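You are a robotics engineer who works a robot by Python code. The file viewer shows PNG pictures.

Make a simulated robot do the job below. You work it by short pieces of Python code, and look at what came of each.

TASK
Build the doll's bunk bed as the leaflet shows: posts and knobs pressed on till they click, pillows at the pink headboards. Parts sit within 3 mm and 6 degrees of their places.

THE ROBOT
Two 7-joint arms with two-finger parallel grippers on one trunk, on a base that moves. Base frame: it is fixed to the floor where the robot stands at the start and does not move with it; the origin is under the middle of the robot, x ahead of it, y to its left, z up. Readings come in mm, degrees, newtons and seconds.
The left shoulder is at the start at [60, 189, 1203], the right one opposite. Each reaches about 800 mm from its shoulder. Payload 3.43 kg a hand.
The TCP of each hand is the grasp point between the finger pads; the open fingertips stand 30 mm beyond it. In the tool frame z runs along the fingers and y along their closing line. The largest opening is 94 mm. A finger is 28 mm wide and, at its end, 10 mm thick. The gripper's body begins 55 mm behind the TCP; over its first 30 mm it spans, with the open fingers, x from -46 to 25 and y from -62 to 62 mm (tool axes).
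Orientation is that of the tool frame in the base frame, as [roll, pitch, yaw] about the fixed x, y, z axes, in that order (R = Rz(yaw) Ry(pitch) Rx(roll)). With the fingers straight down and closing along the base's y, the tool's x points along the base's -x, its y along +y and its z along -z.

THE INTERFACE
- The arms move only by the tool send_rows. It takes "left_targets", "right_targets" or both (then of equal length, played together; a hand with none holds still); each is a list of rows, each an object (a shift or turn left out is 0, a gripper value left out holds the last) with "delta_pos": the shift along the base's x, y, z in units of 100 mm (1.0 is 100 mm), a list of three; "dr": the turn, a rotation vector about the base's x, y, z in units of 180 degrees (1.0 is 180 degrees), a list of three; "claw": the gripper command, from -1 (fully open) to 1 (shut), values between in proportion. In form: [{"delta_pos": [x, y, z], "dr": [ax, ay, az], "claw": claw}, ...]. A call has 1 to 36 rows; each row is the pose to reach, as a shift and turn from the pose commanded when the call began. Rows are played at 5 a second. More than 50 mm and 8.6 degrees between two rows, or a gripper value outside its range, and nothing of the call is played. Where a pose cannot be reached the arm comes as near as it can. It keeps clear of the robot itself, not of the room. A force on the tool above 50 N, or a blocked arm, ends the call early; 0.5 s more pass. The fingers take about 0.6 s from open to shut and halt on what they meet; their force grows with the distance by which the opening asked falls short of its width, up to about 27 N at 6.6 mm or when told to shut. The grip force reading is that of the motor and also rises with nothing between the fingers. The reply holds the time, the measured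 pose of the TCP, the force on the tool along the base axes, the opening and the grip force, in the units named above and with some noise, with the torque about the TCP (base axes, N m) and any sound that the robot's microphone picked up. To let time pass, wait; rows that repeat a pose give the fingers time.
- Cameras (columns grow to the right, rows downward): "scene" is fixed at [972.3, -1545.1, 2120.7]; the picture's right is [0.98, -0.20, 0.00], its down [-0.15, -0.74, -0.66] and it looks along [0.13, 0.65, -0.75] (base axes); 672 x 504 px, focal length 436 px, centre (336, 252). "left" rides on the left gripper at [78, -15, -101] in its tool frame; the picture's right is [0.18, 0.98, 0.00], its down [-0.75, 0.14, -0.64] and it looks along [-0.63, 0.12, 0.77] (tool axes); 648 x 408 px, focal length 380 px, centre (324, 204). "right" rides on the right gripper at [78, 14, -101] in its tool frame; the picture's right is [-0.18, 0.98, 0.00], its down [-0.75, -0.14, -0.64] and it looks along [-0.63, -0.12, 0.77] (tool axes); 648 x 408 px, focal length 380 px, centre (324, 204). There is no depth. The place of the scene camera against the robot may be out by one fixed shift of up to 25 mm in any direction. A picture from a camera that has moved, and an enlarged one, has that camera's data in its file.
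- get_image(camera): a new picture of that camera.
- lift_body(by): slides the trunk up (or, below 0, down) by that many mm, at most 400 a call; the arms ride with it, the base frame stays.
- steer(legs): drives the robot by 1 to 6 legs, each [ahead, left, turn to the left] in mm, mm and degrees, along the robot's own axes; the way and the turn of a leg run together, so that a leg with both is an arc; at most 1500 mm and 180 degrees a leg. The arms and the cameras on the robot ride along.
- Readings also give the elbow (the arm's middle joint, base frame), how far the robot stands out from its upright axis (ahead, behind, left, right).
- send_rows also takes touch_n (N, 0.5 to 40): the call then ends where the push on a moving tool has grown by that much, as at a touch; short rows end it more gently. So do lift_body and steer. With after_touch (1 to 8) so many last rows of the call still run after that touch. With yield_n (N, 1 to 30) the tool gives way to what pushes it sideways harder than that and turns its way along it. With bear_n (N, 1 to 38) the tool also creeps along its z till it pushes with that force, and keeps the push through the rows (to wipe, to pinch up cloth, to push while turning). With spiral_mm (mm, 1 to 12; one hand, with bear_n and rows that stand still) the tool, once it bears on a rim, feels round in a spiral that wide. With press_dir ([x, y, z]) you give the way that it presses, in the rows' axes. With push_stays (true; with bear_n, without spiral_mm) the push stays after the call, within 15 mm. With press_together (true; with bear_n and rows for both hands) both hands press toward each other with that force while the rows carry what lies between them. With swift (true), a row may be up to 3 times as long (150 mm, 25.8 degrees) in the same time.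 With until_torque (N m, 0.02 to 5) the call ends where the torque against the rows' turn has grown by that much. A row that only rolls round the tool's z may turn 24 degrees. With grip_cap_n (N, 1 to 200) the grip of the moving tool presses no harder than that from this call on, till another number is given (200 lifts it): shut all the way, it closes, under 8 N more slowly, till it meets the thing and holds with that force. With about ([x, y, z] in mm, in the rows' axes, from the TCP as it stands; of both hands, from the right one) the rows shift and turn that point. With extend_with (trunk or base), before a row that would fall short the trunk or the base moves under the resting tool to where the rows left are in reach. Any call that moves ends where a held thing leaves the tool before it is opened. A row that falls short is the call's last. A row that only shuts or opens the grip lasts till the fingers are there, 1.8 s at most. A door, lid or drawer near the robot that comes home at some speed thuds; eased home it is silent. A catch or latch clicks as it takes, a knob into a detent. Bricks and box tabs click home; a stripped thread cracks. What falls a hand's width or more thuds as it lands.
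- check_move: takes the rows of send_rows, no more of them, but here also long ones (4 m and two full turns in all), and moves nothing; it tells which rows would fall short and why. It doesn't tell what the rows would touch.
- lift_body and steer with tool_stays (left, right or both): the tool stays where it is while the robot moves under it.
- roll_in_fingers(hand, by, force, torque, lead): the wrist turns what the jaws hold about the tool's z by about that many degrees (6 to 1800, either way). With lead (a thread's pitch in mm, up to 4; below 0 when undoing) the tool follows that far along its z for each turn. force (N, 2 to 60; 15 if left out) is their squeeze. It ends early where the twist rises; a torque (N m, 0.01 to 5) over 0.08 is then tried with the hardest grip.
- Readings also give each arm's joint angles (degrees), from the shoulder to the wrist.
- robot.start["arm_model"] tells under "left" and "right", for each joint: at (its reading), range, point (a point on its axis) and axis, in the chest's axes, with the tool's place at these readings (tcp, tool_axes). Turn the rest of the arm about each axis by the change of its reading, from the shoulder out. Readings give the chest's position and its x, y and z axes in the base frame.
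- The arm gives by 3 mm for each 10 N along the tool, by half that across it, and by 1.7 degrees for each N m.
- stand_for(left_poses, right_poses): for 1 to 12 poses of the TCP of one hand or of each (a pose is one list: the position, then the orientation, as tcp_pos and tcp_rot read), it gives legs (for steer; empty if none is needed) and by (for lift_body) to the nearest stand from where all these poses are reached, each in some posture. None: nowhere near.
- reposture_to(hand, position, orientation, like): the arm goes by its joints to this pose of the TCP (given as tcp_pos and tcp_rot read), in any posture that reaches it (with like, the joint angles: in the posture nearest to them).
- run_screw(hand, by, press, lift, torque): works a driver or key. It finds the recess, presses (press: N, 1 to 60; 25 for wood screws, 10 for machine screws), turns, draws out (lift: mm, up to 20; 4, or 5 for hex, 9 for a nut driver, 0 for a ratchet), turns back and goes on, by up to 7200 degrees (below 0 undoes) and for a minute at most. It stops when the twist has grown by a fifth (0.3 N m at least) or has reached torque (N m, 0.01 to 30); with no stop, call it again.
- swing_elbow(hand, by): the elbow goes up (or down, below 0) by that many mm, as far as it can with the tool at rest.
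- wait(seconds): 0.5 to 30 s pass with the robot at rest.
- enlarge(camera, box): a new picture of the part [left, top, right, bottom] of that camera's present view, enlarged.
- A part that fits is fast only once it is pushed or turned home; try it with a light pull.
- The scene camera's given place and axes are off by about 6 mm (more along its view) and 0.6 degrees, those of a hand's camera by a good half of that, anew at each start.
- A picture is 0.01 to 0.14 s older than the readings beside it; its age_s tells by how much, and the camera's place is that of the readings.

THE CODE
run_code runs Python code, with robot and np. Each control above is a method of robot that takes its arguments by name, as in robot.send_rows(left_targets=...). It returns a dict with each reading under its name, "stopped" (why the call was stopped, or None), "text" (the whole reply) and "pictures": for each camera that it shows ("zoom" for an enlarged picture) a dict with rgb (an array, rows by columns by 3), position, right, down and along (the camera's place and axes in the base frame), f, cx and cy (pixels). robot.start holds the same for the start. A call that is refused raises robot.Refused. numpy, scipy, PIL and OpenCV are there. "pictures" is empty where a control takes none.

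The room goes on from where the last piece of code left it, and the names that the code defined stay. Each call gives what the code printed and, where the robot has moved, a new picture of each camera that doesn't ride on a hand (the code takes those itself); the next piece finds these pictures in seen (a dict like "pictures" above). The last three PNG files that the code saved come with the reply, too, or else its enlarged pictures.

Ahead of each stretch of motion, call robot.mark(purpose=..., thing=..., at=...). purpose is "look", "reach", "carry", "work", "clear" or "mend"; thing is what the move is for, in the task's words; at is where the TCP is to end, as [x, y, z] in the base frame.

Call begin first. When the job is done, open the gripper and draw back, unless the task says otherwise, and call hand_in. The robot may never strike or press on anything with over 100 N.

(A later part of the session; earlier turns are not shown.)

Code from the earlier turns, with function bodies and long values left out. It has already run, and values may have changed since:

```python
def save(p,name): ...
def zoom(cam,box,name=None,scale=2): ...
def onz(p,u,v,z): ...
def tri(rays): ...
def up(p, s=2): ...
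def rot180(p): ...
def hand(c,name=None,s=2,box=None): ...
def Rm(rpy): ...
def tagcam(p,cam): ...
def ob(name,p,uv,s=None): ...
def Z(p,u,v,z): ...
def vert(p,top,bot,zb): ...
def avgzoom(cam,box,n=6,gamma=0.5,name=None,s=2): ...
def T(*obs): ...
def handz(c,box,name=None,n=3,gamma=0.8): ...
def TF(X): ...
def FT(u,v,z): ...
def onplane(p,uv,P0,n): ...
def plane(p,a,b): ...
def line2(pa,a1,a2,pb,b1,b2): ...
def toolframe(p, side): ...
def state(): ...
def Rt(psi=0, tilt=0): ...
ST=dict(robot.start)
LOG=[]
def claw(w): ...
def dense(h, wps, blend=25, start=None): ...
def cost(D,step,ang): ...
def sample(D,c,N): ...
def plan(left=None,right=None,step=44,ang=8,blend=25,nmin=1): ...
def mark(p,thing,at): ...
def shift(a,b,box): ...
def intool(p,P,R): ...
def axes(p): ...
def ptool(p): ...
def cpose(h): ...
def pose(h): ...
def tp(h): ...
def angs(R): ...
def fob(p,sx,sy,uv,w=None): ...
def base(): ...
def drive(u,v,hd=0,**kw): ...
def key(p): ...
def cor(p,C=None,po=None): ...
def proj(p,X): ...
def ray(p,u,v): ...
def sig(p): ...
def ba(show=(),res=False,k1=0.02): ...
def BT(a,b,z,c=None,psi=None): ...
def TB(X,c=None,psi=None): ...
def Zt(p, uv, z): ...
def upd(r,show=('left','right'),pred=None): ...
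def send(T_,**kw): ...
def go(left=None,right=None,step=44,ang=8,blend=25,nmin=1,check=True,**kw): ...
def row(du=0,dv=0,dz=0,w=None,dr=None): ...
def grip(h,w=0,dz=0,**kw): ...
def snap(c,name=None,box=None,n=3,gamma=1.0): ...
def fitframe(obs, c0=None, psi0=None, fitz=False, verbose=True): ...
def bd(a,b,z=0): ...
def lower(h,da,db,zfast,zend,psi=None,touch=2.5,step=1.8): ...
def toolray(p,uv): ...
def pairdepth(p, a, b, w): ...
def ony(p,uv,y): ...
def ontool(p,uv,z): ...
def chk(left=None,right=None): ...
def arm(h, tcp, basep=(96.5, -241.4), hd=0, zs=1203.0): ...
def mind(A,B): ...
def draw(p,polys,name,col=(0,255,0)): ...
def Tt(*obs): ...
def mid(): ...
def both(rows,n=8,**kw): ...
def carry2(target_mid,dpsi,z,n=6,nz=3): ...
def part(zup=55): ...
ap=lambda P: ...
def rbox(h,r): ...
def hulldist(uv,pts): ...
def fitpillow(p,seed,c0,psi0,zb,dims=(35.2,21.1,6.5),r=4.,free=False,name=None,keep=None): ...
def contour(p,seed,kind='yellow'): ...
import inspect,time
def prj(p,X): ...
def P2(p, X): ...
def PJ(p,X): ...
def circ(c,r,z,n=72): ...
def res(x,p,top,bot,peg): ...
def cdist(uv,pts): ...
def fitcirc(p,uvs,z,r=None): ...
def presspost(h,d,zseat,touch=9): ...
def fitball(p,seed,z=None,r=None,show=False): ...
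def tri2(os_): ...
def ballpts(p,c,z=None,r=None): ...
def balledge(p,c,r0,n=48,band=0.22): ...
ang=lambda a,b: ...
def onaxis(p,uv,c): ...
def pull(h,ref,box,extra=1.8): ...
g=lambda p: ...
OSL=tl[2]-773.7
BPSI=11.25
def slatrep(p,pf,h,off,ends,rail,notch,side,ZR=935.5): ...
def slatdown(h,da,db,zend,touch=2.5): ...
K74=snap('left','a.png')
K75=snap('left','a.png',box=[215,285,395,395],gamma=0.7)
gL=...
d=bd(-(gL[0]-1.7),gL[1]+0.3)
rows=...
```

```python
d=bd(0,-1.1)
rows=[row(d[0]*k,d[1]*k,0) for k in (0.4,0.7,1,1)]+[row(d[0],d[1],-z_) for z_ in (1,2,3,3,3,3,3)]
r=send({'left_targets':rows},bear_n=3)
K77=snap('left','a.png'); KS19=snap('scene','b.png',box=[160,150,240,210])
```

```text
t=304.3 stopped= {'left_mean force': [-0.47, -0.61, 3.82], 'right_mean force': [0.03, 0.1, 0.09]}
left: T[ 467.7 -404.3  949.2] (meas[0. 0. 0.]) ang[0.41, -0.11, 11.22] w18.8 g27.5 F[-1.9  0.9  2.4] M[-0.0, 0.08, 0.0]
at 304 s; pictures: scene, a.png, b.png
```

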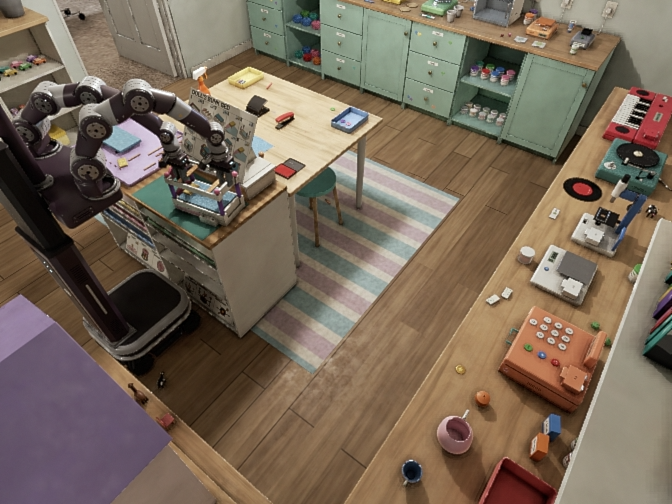

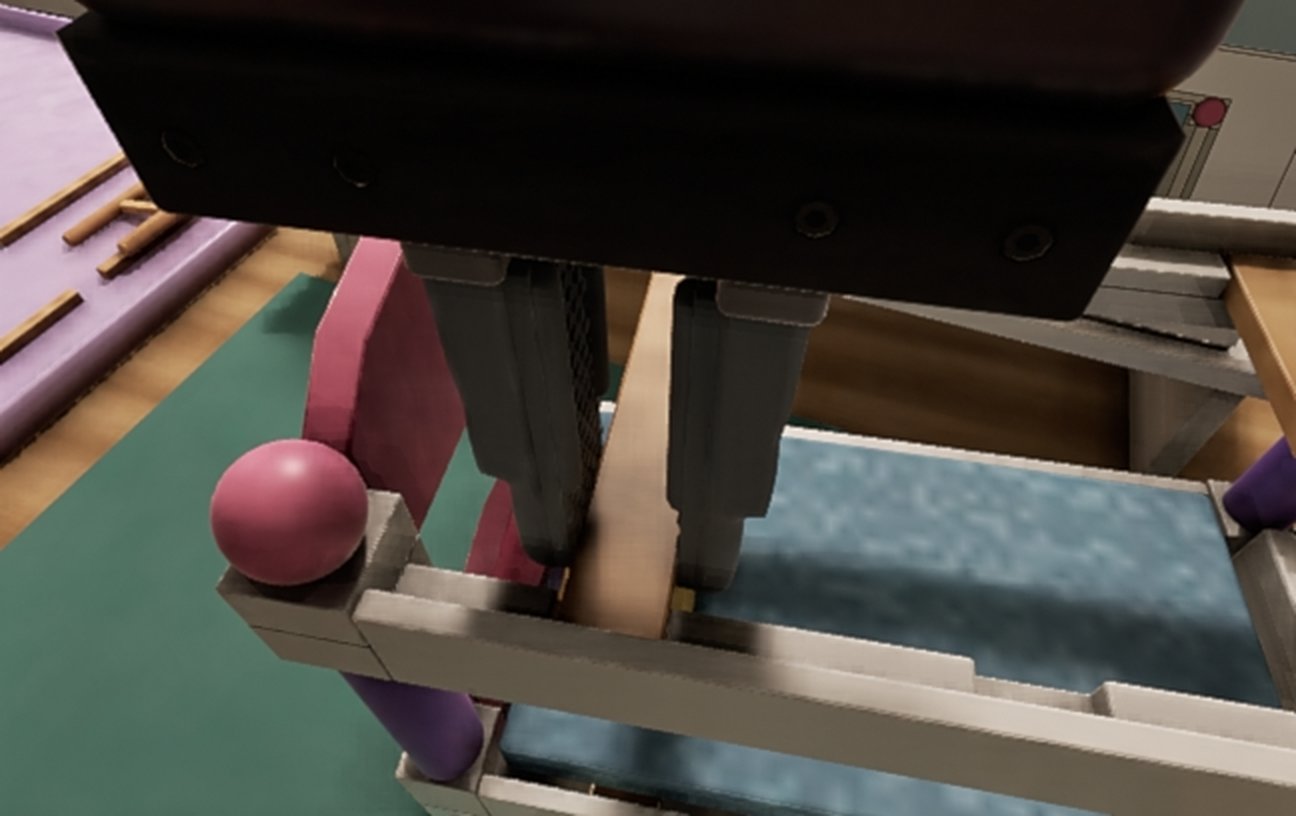

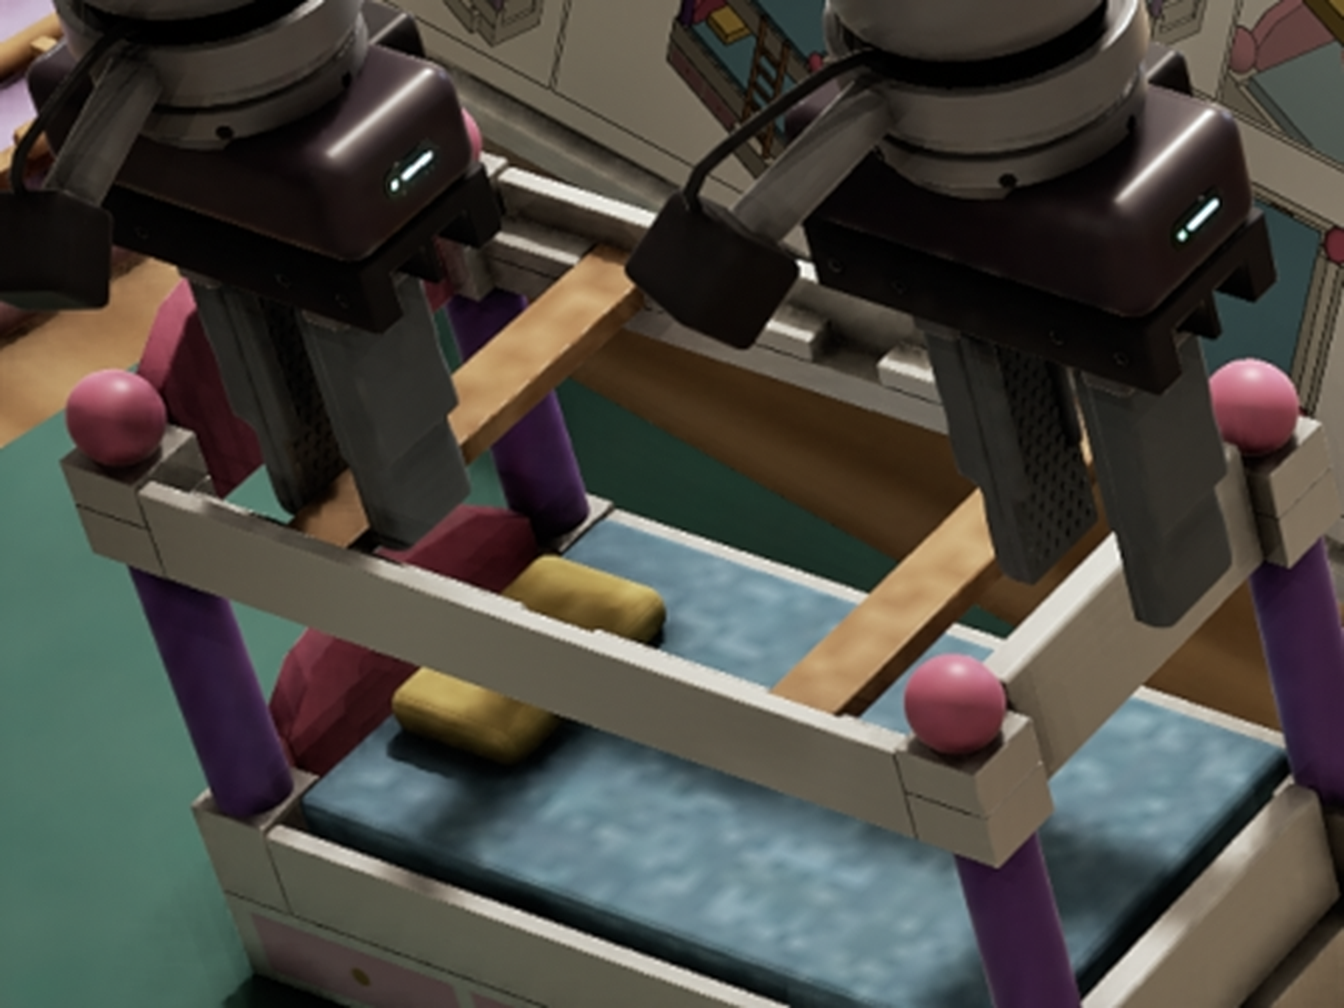

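```python
mark('clear','slat',(467.7,-404.3,1008))
send({'left_targets':[row(dz=1.5,w=23),row(dz=2.5,w=28)]})
t=tp('left')
mark('reach','slat',(403,226,815))
go(left=[((t[0],t[1],1008),Rt(BPSI),28),((450,-260,1008),Rt(25),20),((403,226,850),Rt(92),0),((403,226,815),Rt(92),0)],blend=14)
K78=snap('left','a.png'); KS20=snap('scene','b.png',box=[160,150,240,210])
```

```text
t=305.1 stopped= 
left: T[ 467.1 -404.1  950.5] (meas[-0.4  0.1 -0.5]) ang[0.45, 0.14, 11.29] w27.9 g0.0 F[-0.2 -0.4 -0.3] M[-0.03, 0.01, -0.02]
t=310.3 stopped= 
left: T[403.  228.1 815.5] (meas[-0.  0.  0.]) ang[0.06, -0.39, 91.92] w0.0 g20.9 F[-0.4 -0.   0.3] M[0.01, -0.02, 0.01]
at 310 s; pictures: scene, a.png, b.png
```

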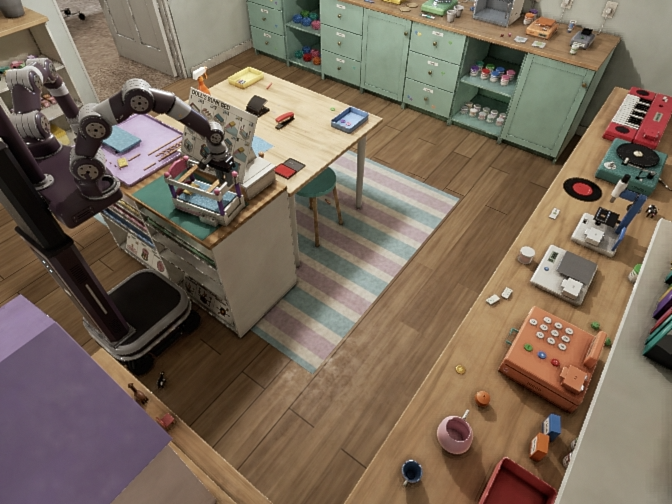

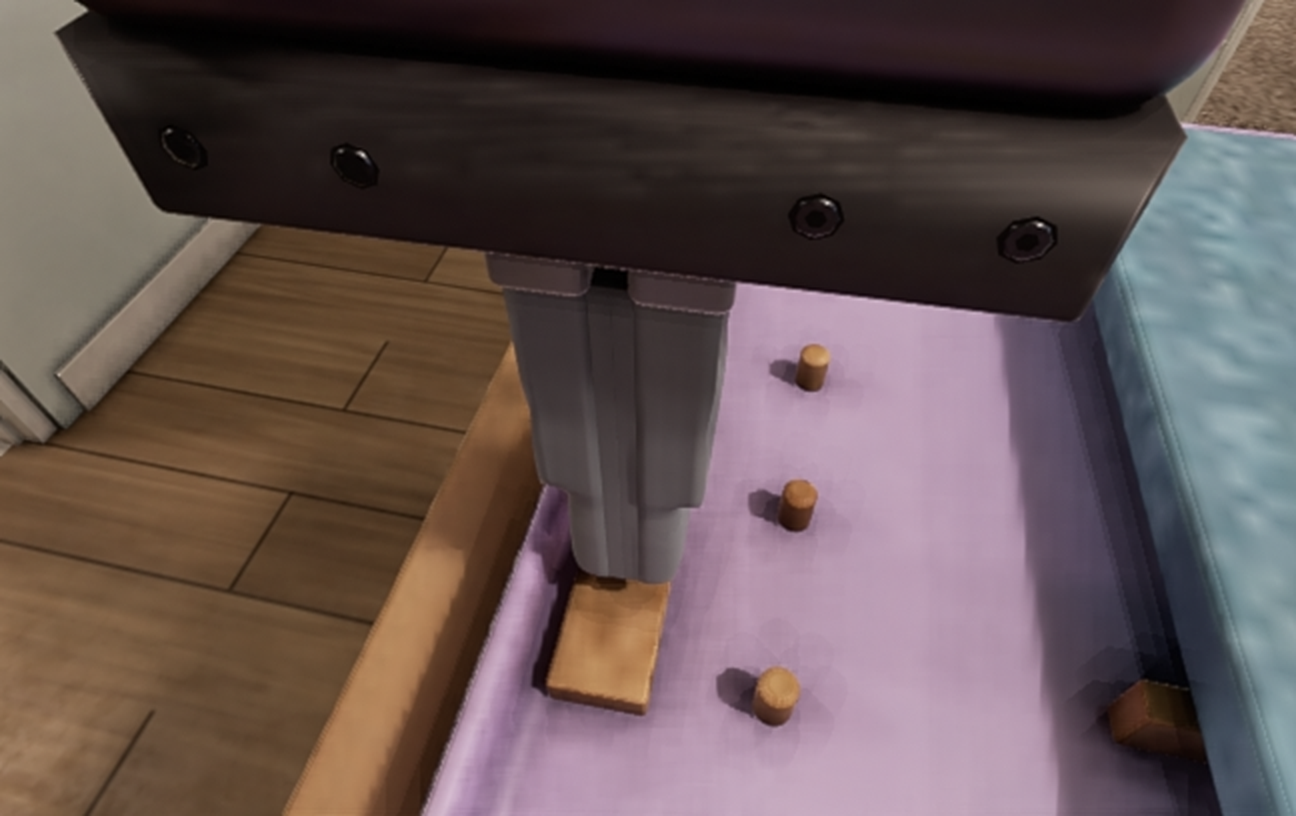

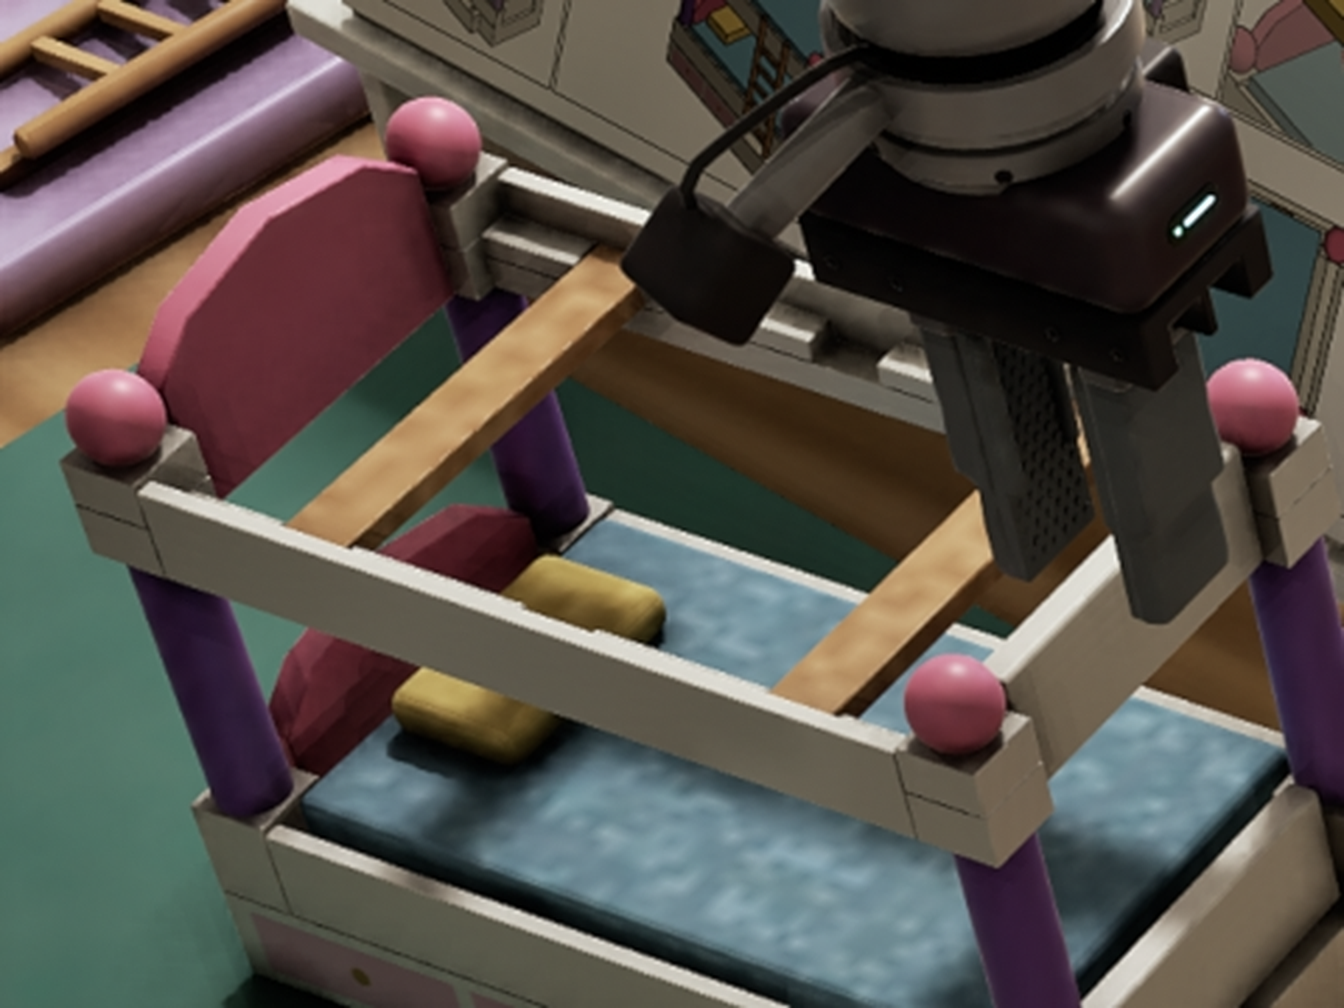

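```python
print('slat1',[Zt(K78,uv,773.7).round(1) for uv in [(545,682),(649,698),(577,578),(670,585)]],'rim',[Zt(K78,uv,783).round(1) for uv in [(470,760),(530,580)]])
mark('work','slat',(418,226,803.7))
send({'left_targets':[row(0,-1,-5),row(0,-2,-8),row(0,-2,-10),row(0,-2,-12),row(0,-2,-14)]},touch_n=2.5)
rows=[row(),row()]+[row(du_,0,0) for du_ in (2,4.5,7,9.5,12,14.5,16)]
send({'left_targets':rows},bear_n=5)
K79=snap('left','a.png')
```

```text
slat1 [array([392. , 196. , 773.7]), array([412.1, 197.4, 773.7]), array([392. , 218.5, 773.7]), array([411.4, 221.2, 773.7])] rim [array([385.7, 177.6, 783. ]), array([385.1, 211.5, 783. ])]
t=311.9 stopped=stopped in row 5 (left hand): the force on the tool changed by as much as was asked; the commanded pose now li 
left: T[403.2 223.6 803.2] (meas[ 0.2 -0.1  0. ]) ang[0.02, -0.37, 91.9] w0.0 g21.2 F[-0.3 -0.3 -0.1] M[-0.03, -0.0, 0.0]
t=314.0 stopped= 
left: T[417.7 223.7 804.3] (meas[0. 0. 0.]) ang[0.16, -0.25, 91.89] w0.0 g20.4 F[-1.7  0.1  4.7] M[-0.07, 0.04, -0.02]
at 314 s; pictures: scene, a.png
```

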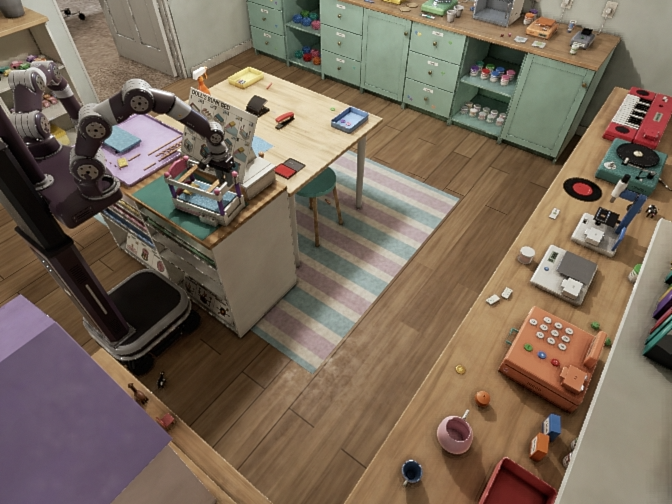

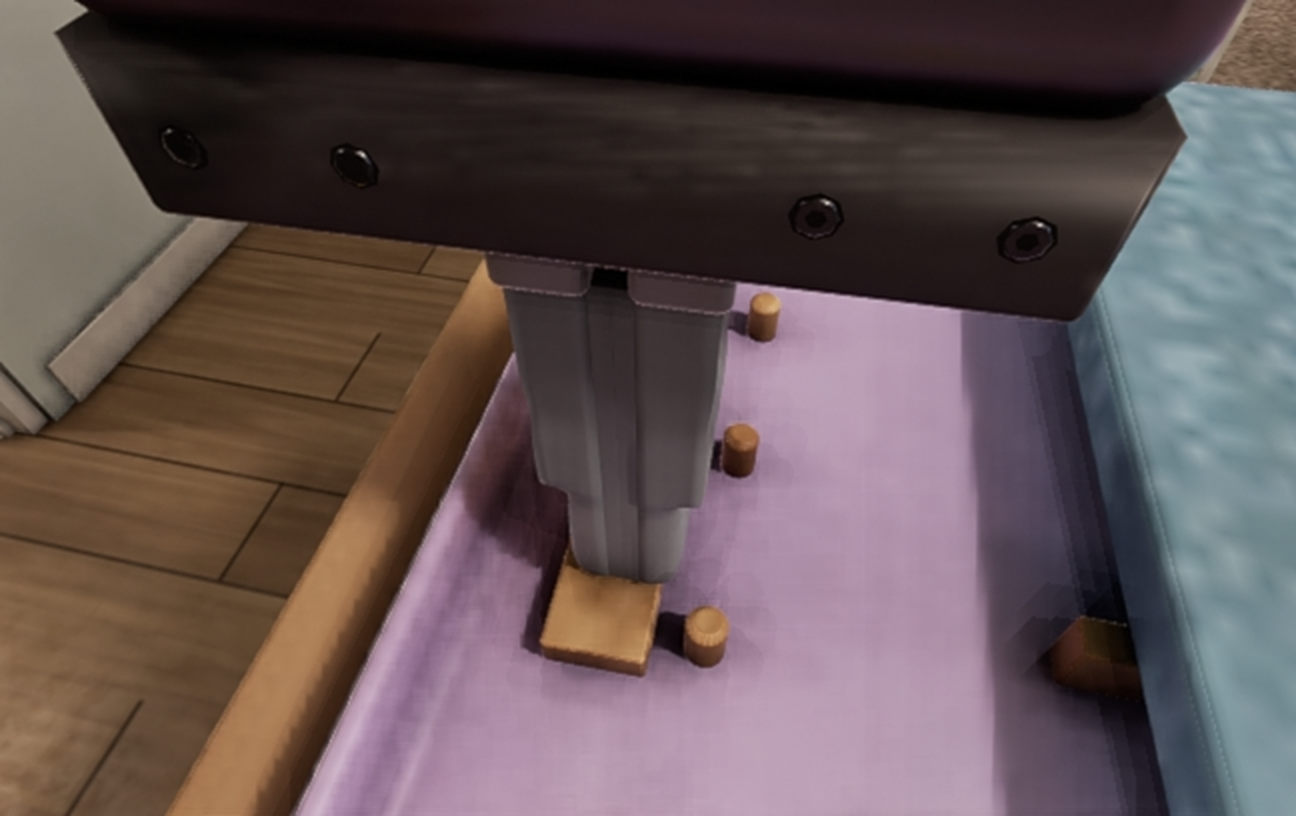

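```python
e=[Zt(K79,uv,773.7) for uv in [(540,645),(648,663),(568,553),(660,588)]]; print([x.round(1) for x in e],'pins',Zt(K79,(706,620),778),Zt(K79,(741,434),778))
uc=(e[0][0]+e[1][0])/2-0.035*30; t=tp('left'); print(uc)
mark('reach','slat',(uc,226.5,797.8))
send({'left_targets':[row(0,1,5,w=8),row(uc-t[0],226.5-t[1],6.5,w=25)]})
K80=snap('left','a.png')
```

```text
[array([406. , 194.1, 773.7]), array([426. , 195.1, 773.7]), array([405.7, 213.5, 773.7]), array([425.1, 210. , 773.7])] pins [434.9 203.4 778. ] [435.2 247.4 778. ]
414.961034670515
t=314.8 stopped= 
left: T[415.5 226.6 808.3] (meas[ 0.4  0.1 -0.4]) ang[-0.12, -0.49, 91.91] w25.0 g0.1 F[ 0.1 -1.2 -0.3] M[0.02, -0.04, 0.02]
at 315 s; pictures: scene, a.png
```

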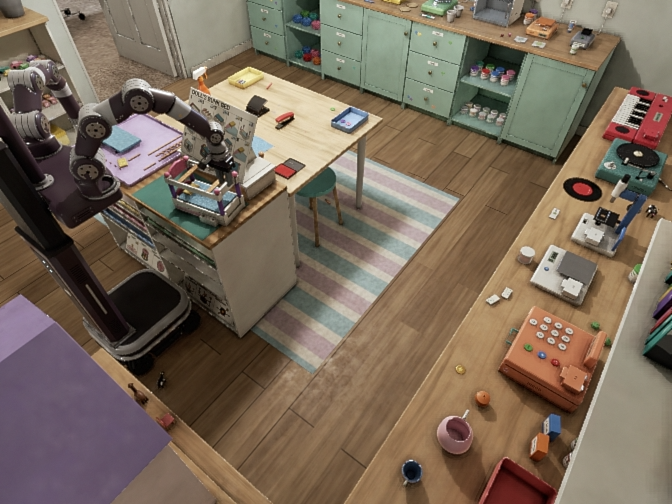

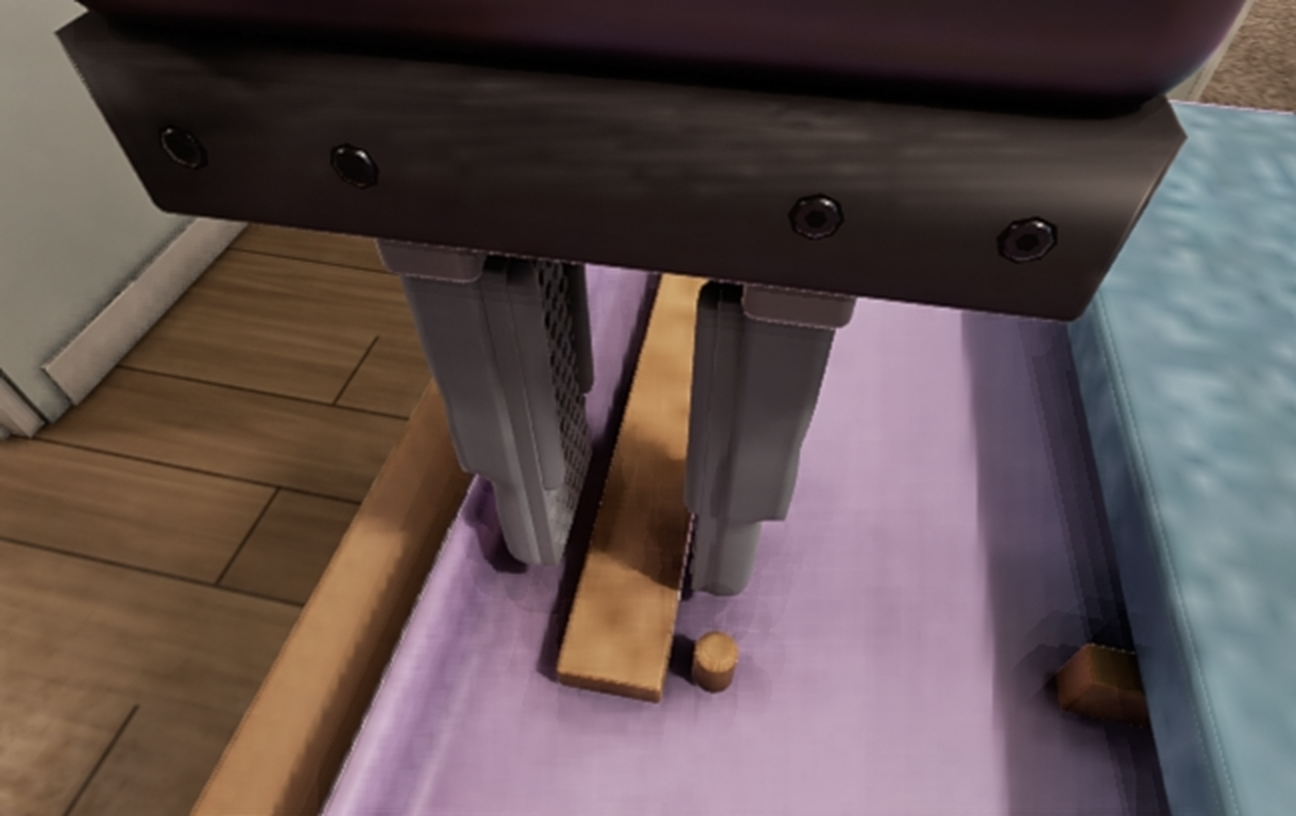

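```python
t=tp('left')
send({'left_targets':[row(0.3,0,(797.7-t[2])*k) for k in (.25,.5,.7,.85,1)]},touch_n=3)
send({'left_targets':[row(w=0)]*3})
tl=tp('left'); OSL=tl[2]-773.7
GL=np.array([467.6,-404.1,971])+bd(0.6,-74.8)
mark('carry','slat',GL)
if 17.5<ST['left_gripper_width']<20.5 if 'left_gripper_width' in ST else True:
    go(left=[((tl[0],tl[1],845),Rt(92),0),((455,-200,1015),Rt(35),0),((GL[0],GL[1],1008),Rt(BPSI+0.2),0),(GL,Rt(BPSI+0.2),0)],blend=14,step=40)
K81=snap('left','b.png'); K81z=snap('left','a.png',box=[215,285,395,395],gamma=0.7)
```

```text
t=316.2 stopped= 
left: T[416.  226.4 797.3] (meas[ 0.3 -0.3 -0.4]) ang[-0.04, -0.43, 91.95] w25.0 g0.0 F[-0.3  0.1 -0.6] M[-0.03, 0.01, 0.02]
t=317.2 stopped= {'left_mean force': [0.06, 0.01, -0.12], 'right_mean force': [-0.08, 0.01, -0.04]}
left: T[416.2 226.  797.2] (meas[ 0.2 -0.4 -0.1]) ang[0.04, -0.31, 91.96] w18.9 g27.2 F[-0.4  0.8  0.3] M[-0.03, -0.04, 0.01]
Traceback (most recent call last):
  File "code192", line 8, in <module>
    go(left=[((tl[0],tl[1],845),Rt(92),0),((455,-200,1015),Rt(35),0),((GL[0],GL[1],1008),Rt(BPSI+0.2),0),(GL,Rt(BPSI+0.2),0)],blend=14,step=40)
    ~~^^^^^^^^^^^^^^^^^^^^^^^^^^^^^^^^^^^^^^^^^^^^^^^^^^^^^^^^^^^^^^^^^^^^^^^^^^^^^^^^^^^^^^^^^^^^^^^^^^^^^^^^^^^^^^^^^^^^^^^^^^^^^^^^^^^^^^^^^
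  File "code37", line 36, in go
    if 'every row is in reach' not in c['text']: raise Exception(c['text'])
                                                 ^^^^^^^^^^^^^^^^^^^^^^^^^^
Exception: left hand would fall short: row 20, 21, 22 (row 20: joint 6 at its end (1 is at the shoulder); short by 22.0 mm and 2.0 degrees; the last pose is in reach with the trunk moved by 50.0 mm; with extend_with the robot looks for a place from which the rows are in reach)
at 317 s; pictures: scene
```

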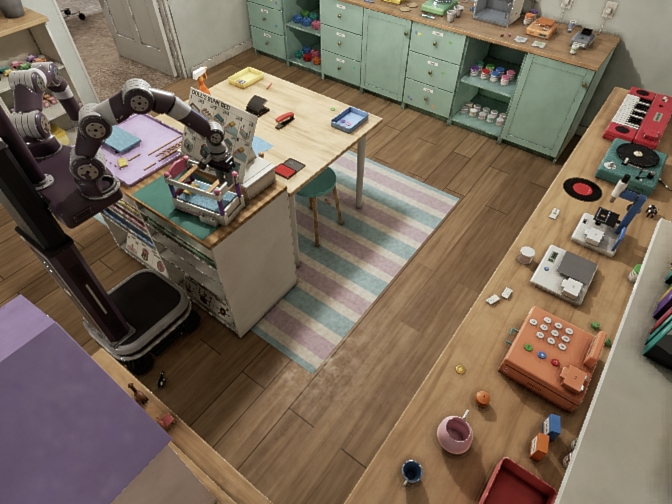

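```python
print(GL, LOG[-1]['text'] if isinstance(LOG,list) and isinstance(LOG[-1],dict) else '')
for dz in (30,50,80):
    for z_ in (1008,948):
        print(dz,z_,chk(left=[((455,-200,1015-dz),Rt(35)),((GL[0],GL[1],z_-dz),Rt(BPSI))]))
```

```text
[ 482.8 -477.3  971. ] 
30 1008 left hand would fall short: row 2 (row 2: joint 6 at its end (1 is at the shoulder); short by 19.0 mm and 2.0 degrees; the last pose is in reach with the trunk moved by 100.0 mm; with extend_with the robot looks for a place from which the rows are in reach)
30 948 every row is in reach
50 1008 left hand would fall short: row 2 (row 2: joint 6 at its end (1 is at the shoulder); short by 11.0 mm and 1.0 degrees; the last pose is in reach with the trunk moved by 50.0 mm; with extend_with the robot looks for a place from which the rows are in reach)
50 948 every row is in reach
80 1008 left hand would fall short: row 2 (row 2: joint 6 at its end (1 is at the shoulder); short by 6.0 mm and 0.0 degrees; the last pose is in reach with the trunk moved by 50.0 mm; with extend_with the robot looks for a place from which the rows are in reach)
80 948 every row is in reach
at 317 s; pictures: scene
```

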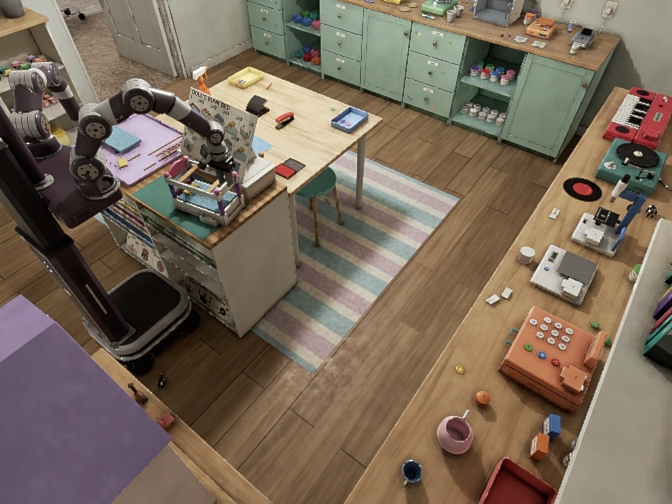

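```python
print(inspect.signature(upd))
mark('carry','slat',GL)
r=robot.lift_body(by=90); upd(r); print(r['stopped'],tp('left'),tp('right'))
```

```text
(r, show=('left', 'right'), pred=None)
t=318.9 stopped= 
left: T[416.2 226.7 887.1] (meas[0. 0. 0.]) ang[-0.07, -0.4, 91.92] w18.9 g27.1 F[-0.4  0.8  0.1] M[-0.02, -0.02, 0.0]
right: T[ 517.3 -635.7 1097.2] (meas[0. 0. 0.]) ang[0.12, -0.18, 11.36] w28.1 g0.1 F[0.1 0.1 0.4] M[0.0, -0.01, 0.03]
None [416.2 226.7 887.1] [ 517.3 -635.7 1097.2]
at 319 s; pictures: scene
```

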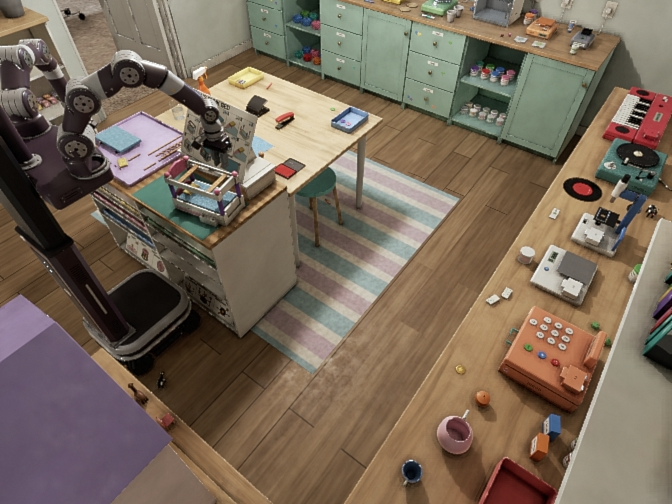

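```python
P1=BT(-37,110,1010)
go(left=[((445,-190,1012),Rt(30),0),(P1,Rt(BPSI+0.2),0),((GL[0],GL[1],990),Rt(BPSI+0.2),0),((GL[0],GL[1],970),Rt(BPSI+0.2),0)],blend=12,step=40)
K81=snap('left','b.png'); K81z=snap('left','a.png',box=[215,285,395,395],gamma=0.7)
```

```text
t=324.0 stopped= 
left: T[ 484.1 -477.6  968.3] (meas[ 0. -0. -0.]) ang[0.21, 0.04, 11.71] w18.9 g27.1 F[0.8 0.2 0.5] M[0.0, 0.0, 0.02]
at 324 s; pictures: scene, b.png, a.png
```

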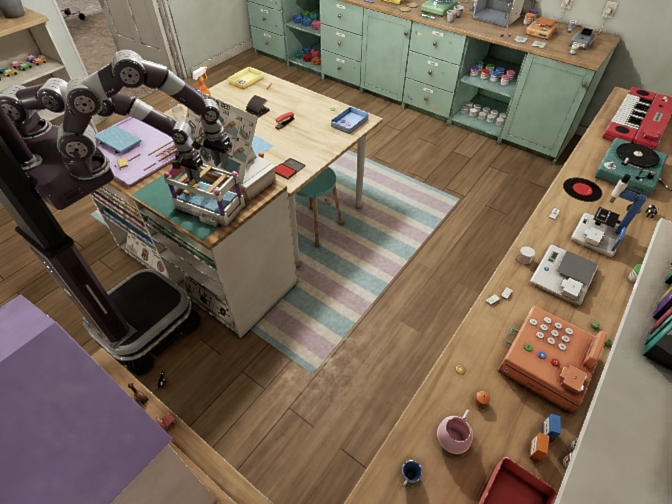

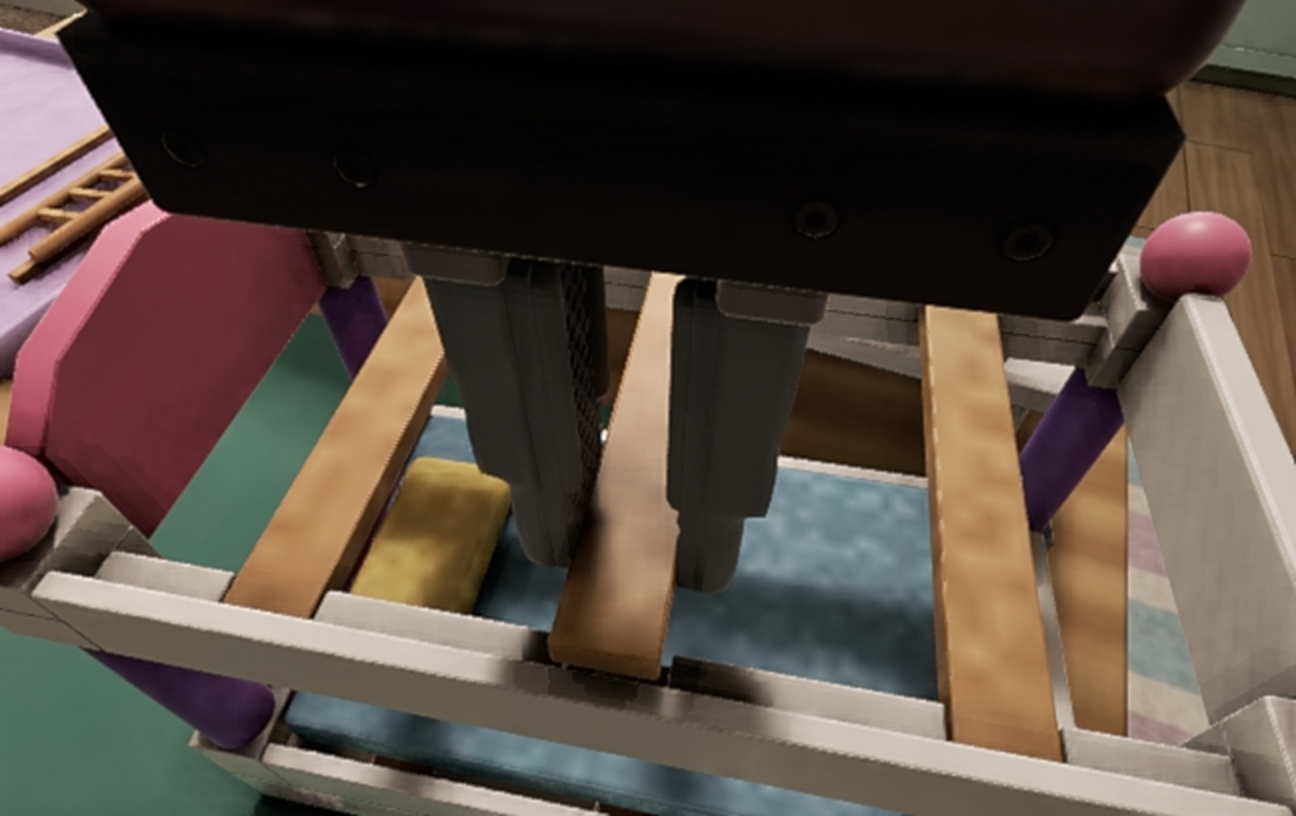

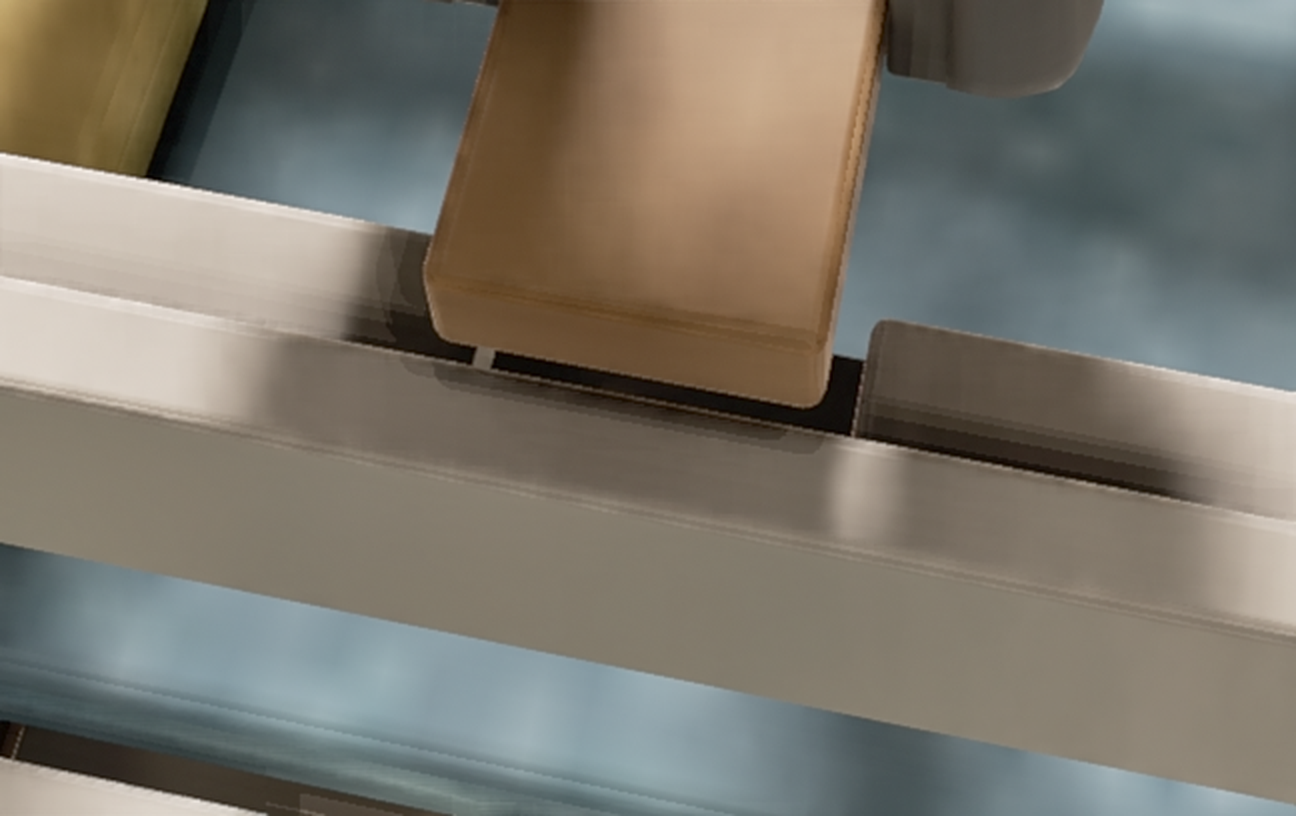

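```python
gL=slatrep(K81z,K81,'left',OSL,[(437,340),(823,411)],[(0,278),(660,400),(1290,520)],[(475,358),(861,390)],[(550,643),(655,274)])
print([TB(Zt(K81,uv,923))[:2].round(1) for uv in [(930,310),(951,735),(997,315),(1060,755),(226,600),(415,282)]])
```

```text
left end [[-69.0, 8.2], [-68.8, -11.4]] rail [[-69.4, 31.7], [-69.1, -3.2], [-69.1, -34.6]] notch [[-63.9, 9.0], [-61.6, -12.4]] side [[-68.7, 7.8], [31.5, 8.0]]
  gap 0.27 db -0.08 rail yaw 0.28 slat yaw 0.12 widths 19.6 21.4
[array([ 56.6, -67.9]), array([-63.2, -66.3]), array([ 58.1, -86.6]), array([-63. , -85.9]), array([-63.9,  82.2]), array([40.2, 82.3])]
at 324 s; pictures: none, as the robot has not moved
```

```python
mark('carry','slat',(485.5,-477.7,948))
r=slatdown('left',1.3,-0.45,945.0)
K82=snap('left','b.png'); K82z=snap('left','a.png',box=[215,285,395,395],gamma=0.7)
```

```text
t=326.9 stopped=stopped in row 12 (left hand): the force on the tool changed by as much as was asked; the commanded pose now l 
left: T[ 485.8 -478.3  956.2] (meas[ 0.  -0.4  0. ]) ang[0.26, 0.12, 11.7] w18.9 g27.5 F[-0.5 -0.4 -0.2] M[0.02, -0.02, -0.01]
at 327 s; pictures: scene, b.png, a.png
```

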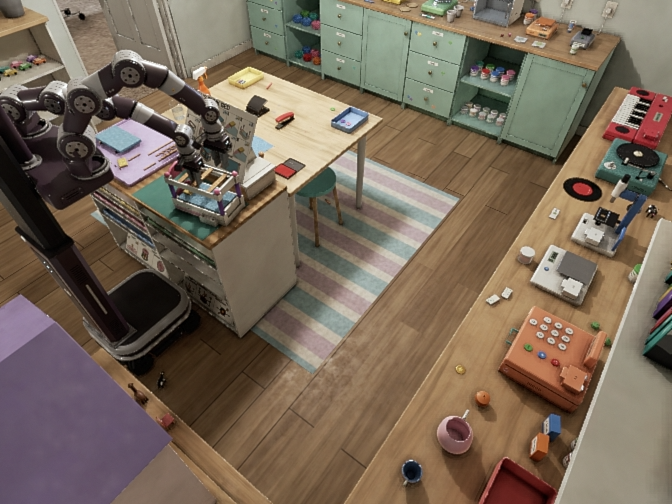

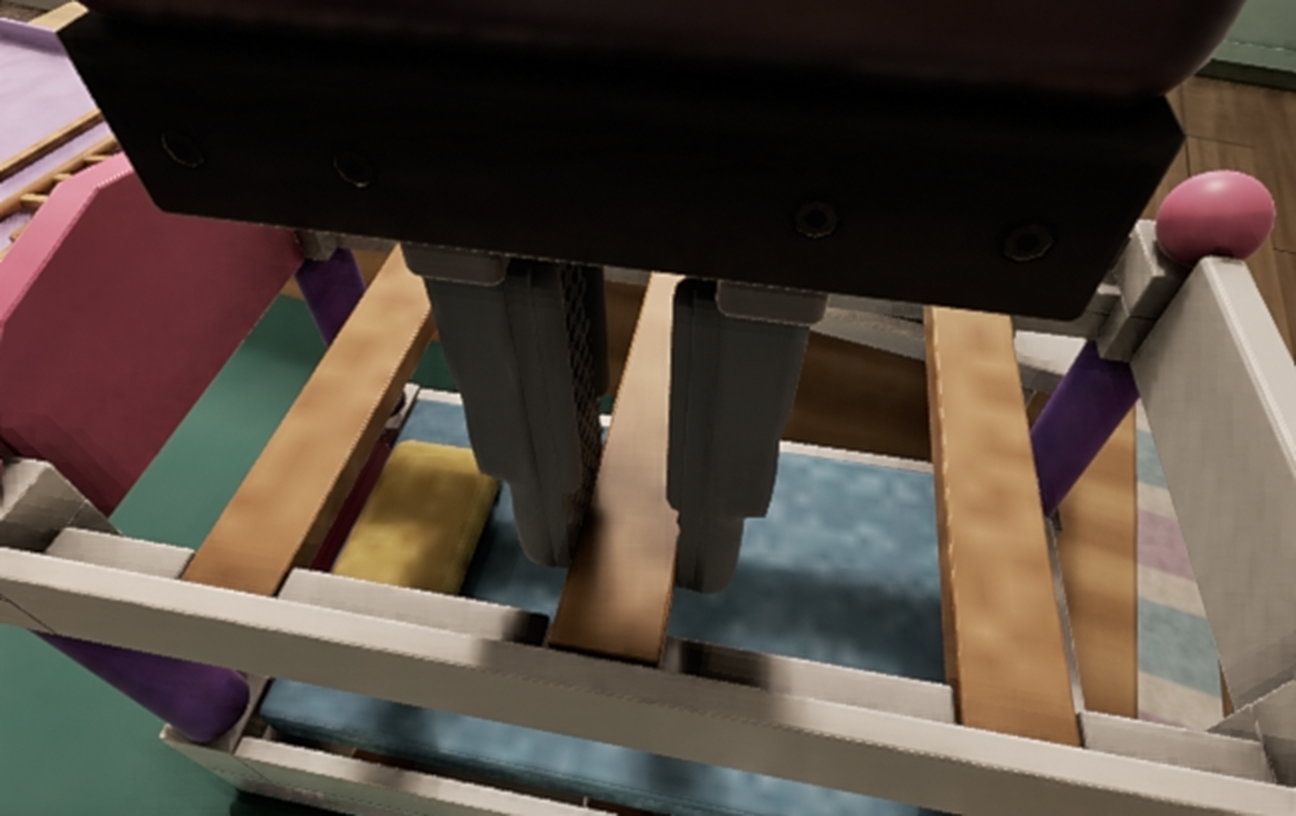

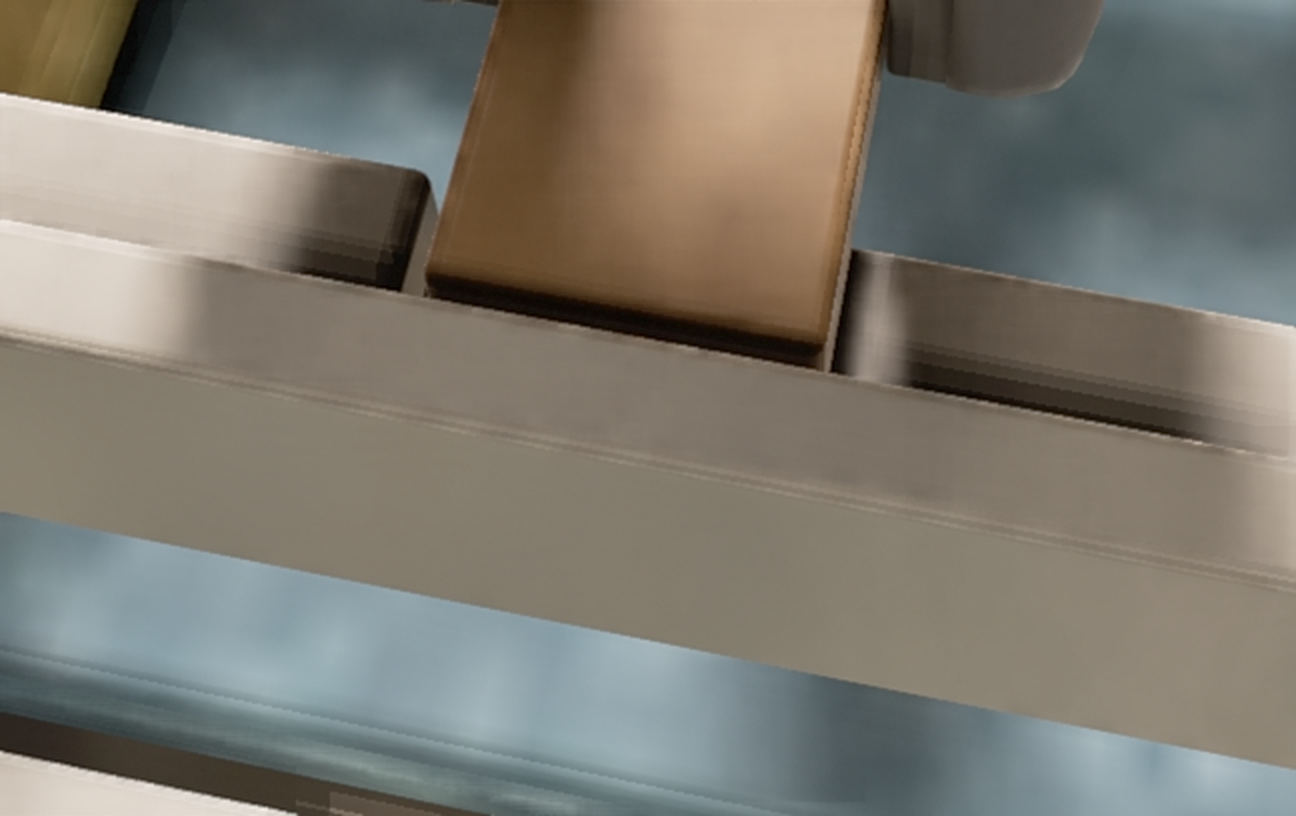

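```python
print([TB(Zt(K82z,uv,z_))[:2].round(1) for uv,z_ in [((403,285),925),((425,278),932.5),((826,352),932.5)]])
d=bd(0,1.4)
rows=[row(d[0]*k,d[1]*k,0) for k in (0.35,0.6,0.8,1)]+[row(d[0],d[1],-z_) for z_ in (1,2,3,3,3,3,3)]
r=send({'left_targets':rows},bear_n=3)
K83=snap('left','a.png'); KS21=snap('scene','b.png',box=[160,150,240,210])
```

```text
[array([-64.9,   9.8]), array([-67.2,   7.2]), array([-67.2, -12.4])]
t=329.3 stopped= {'left_mean force': [-0.25, -0.44, 0.95], 'right_mean force': [0.16, -0.14, 0.05]}
left: T[ 484.6 -476.3  952.6] (meas[0. 0. 0.]) ang[0.06, 0.28, 11.52] w18.9 g27.2 F[0.  0.  0.6] M[0.02, -0.01, 0.01]
at 329 s; pictures: scene, a.png, b.png
```

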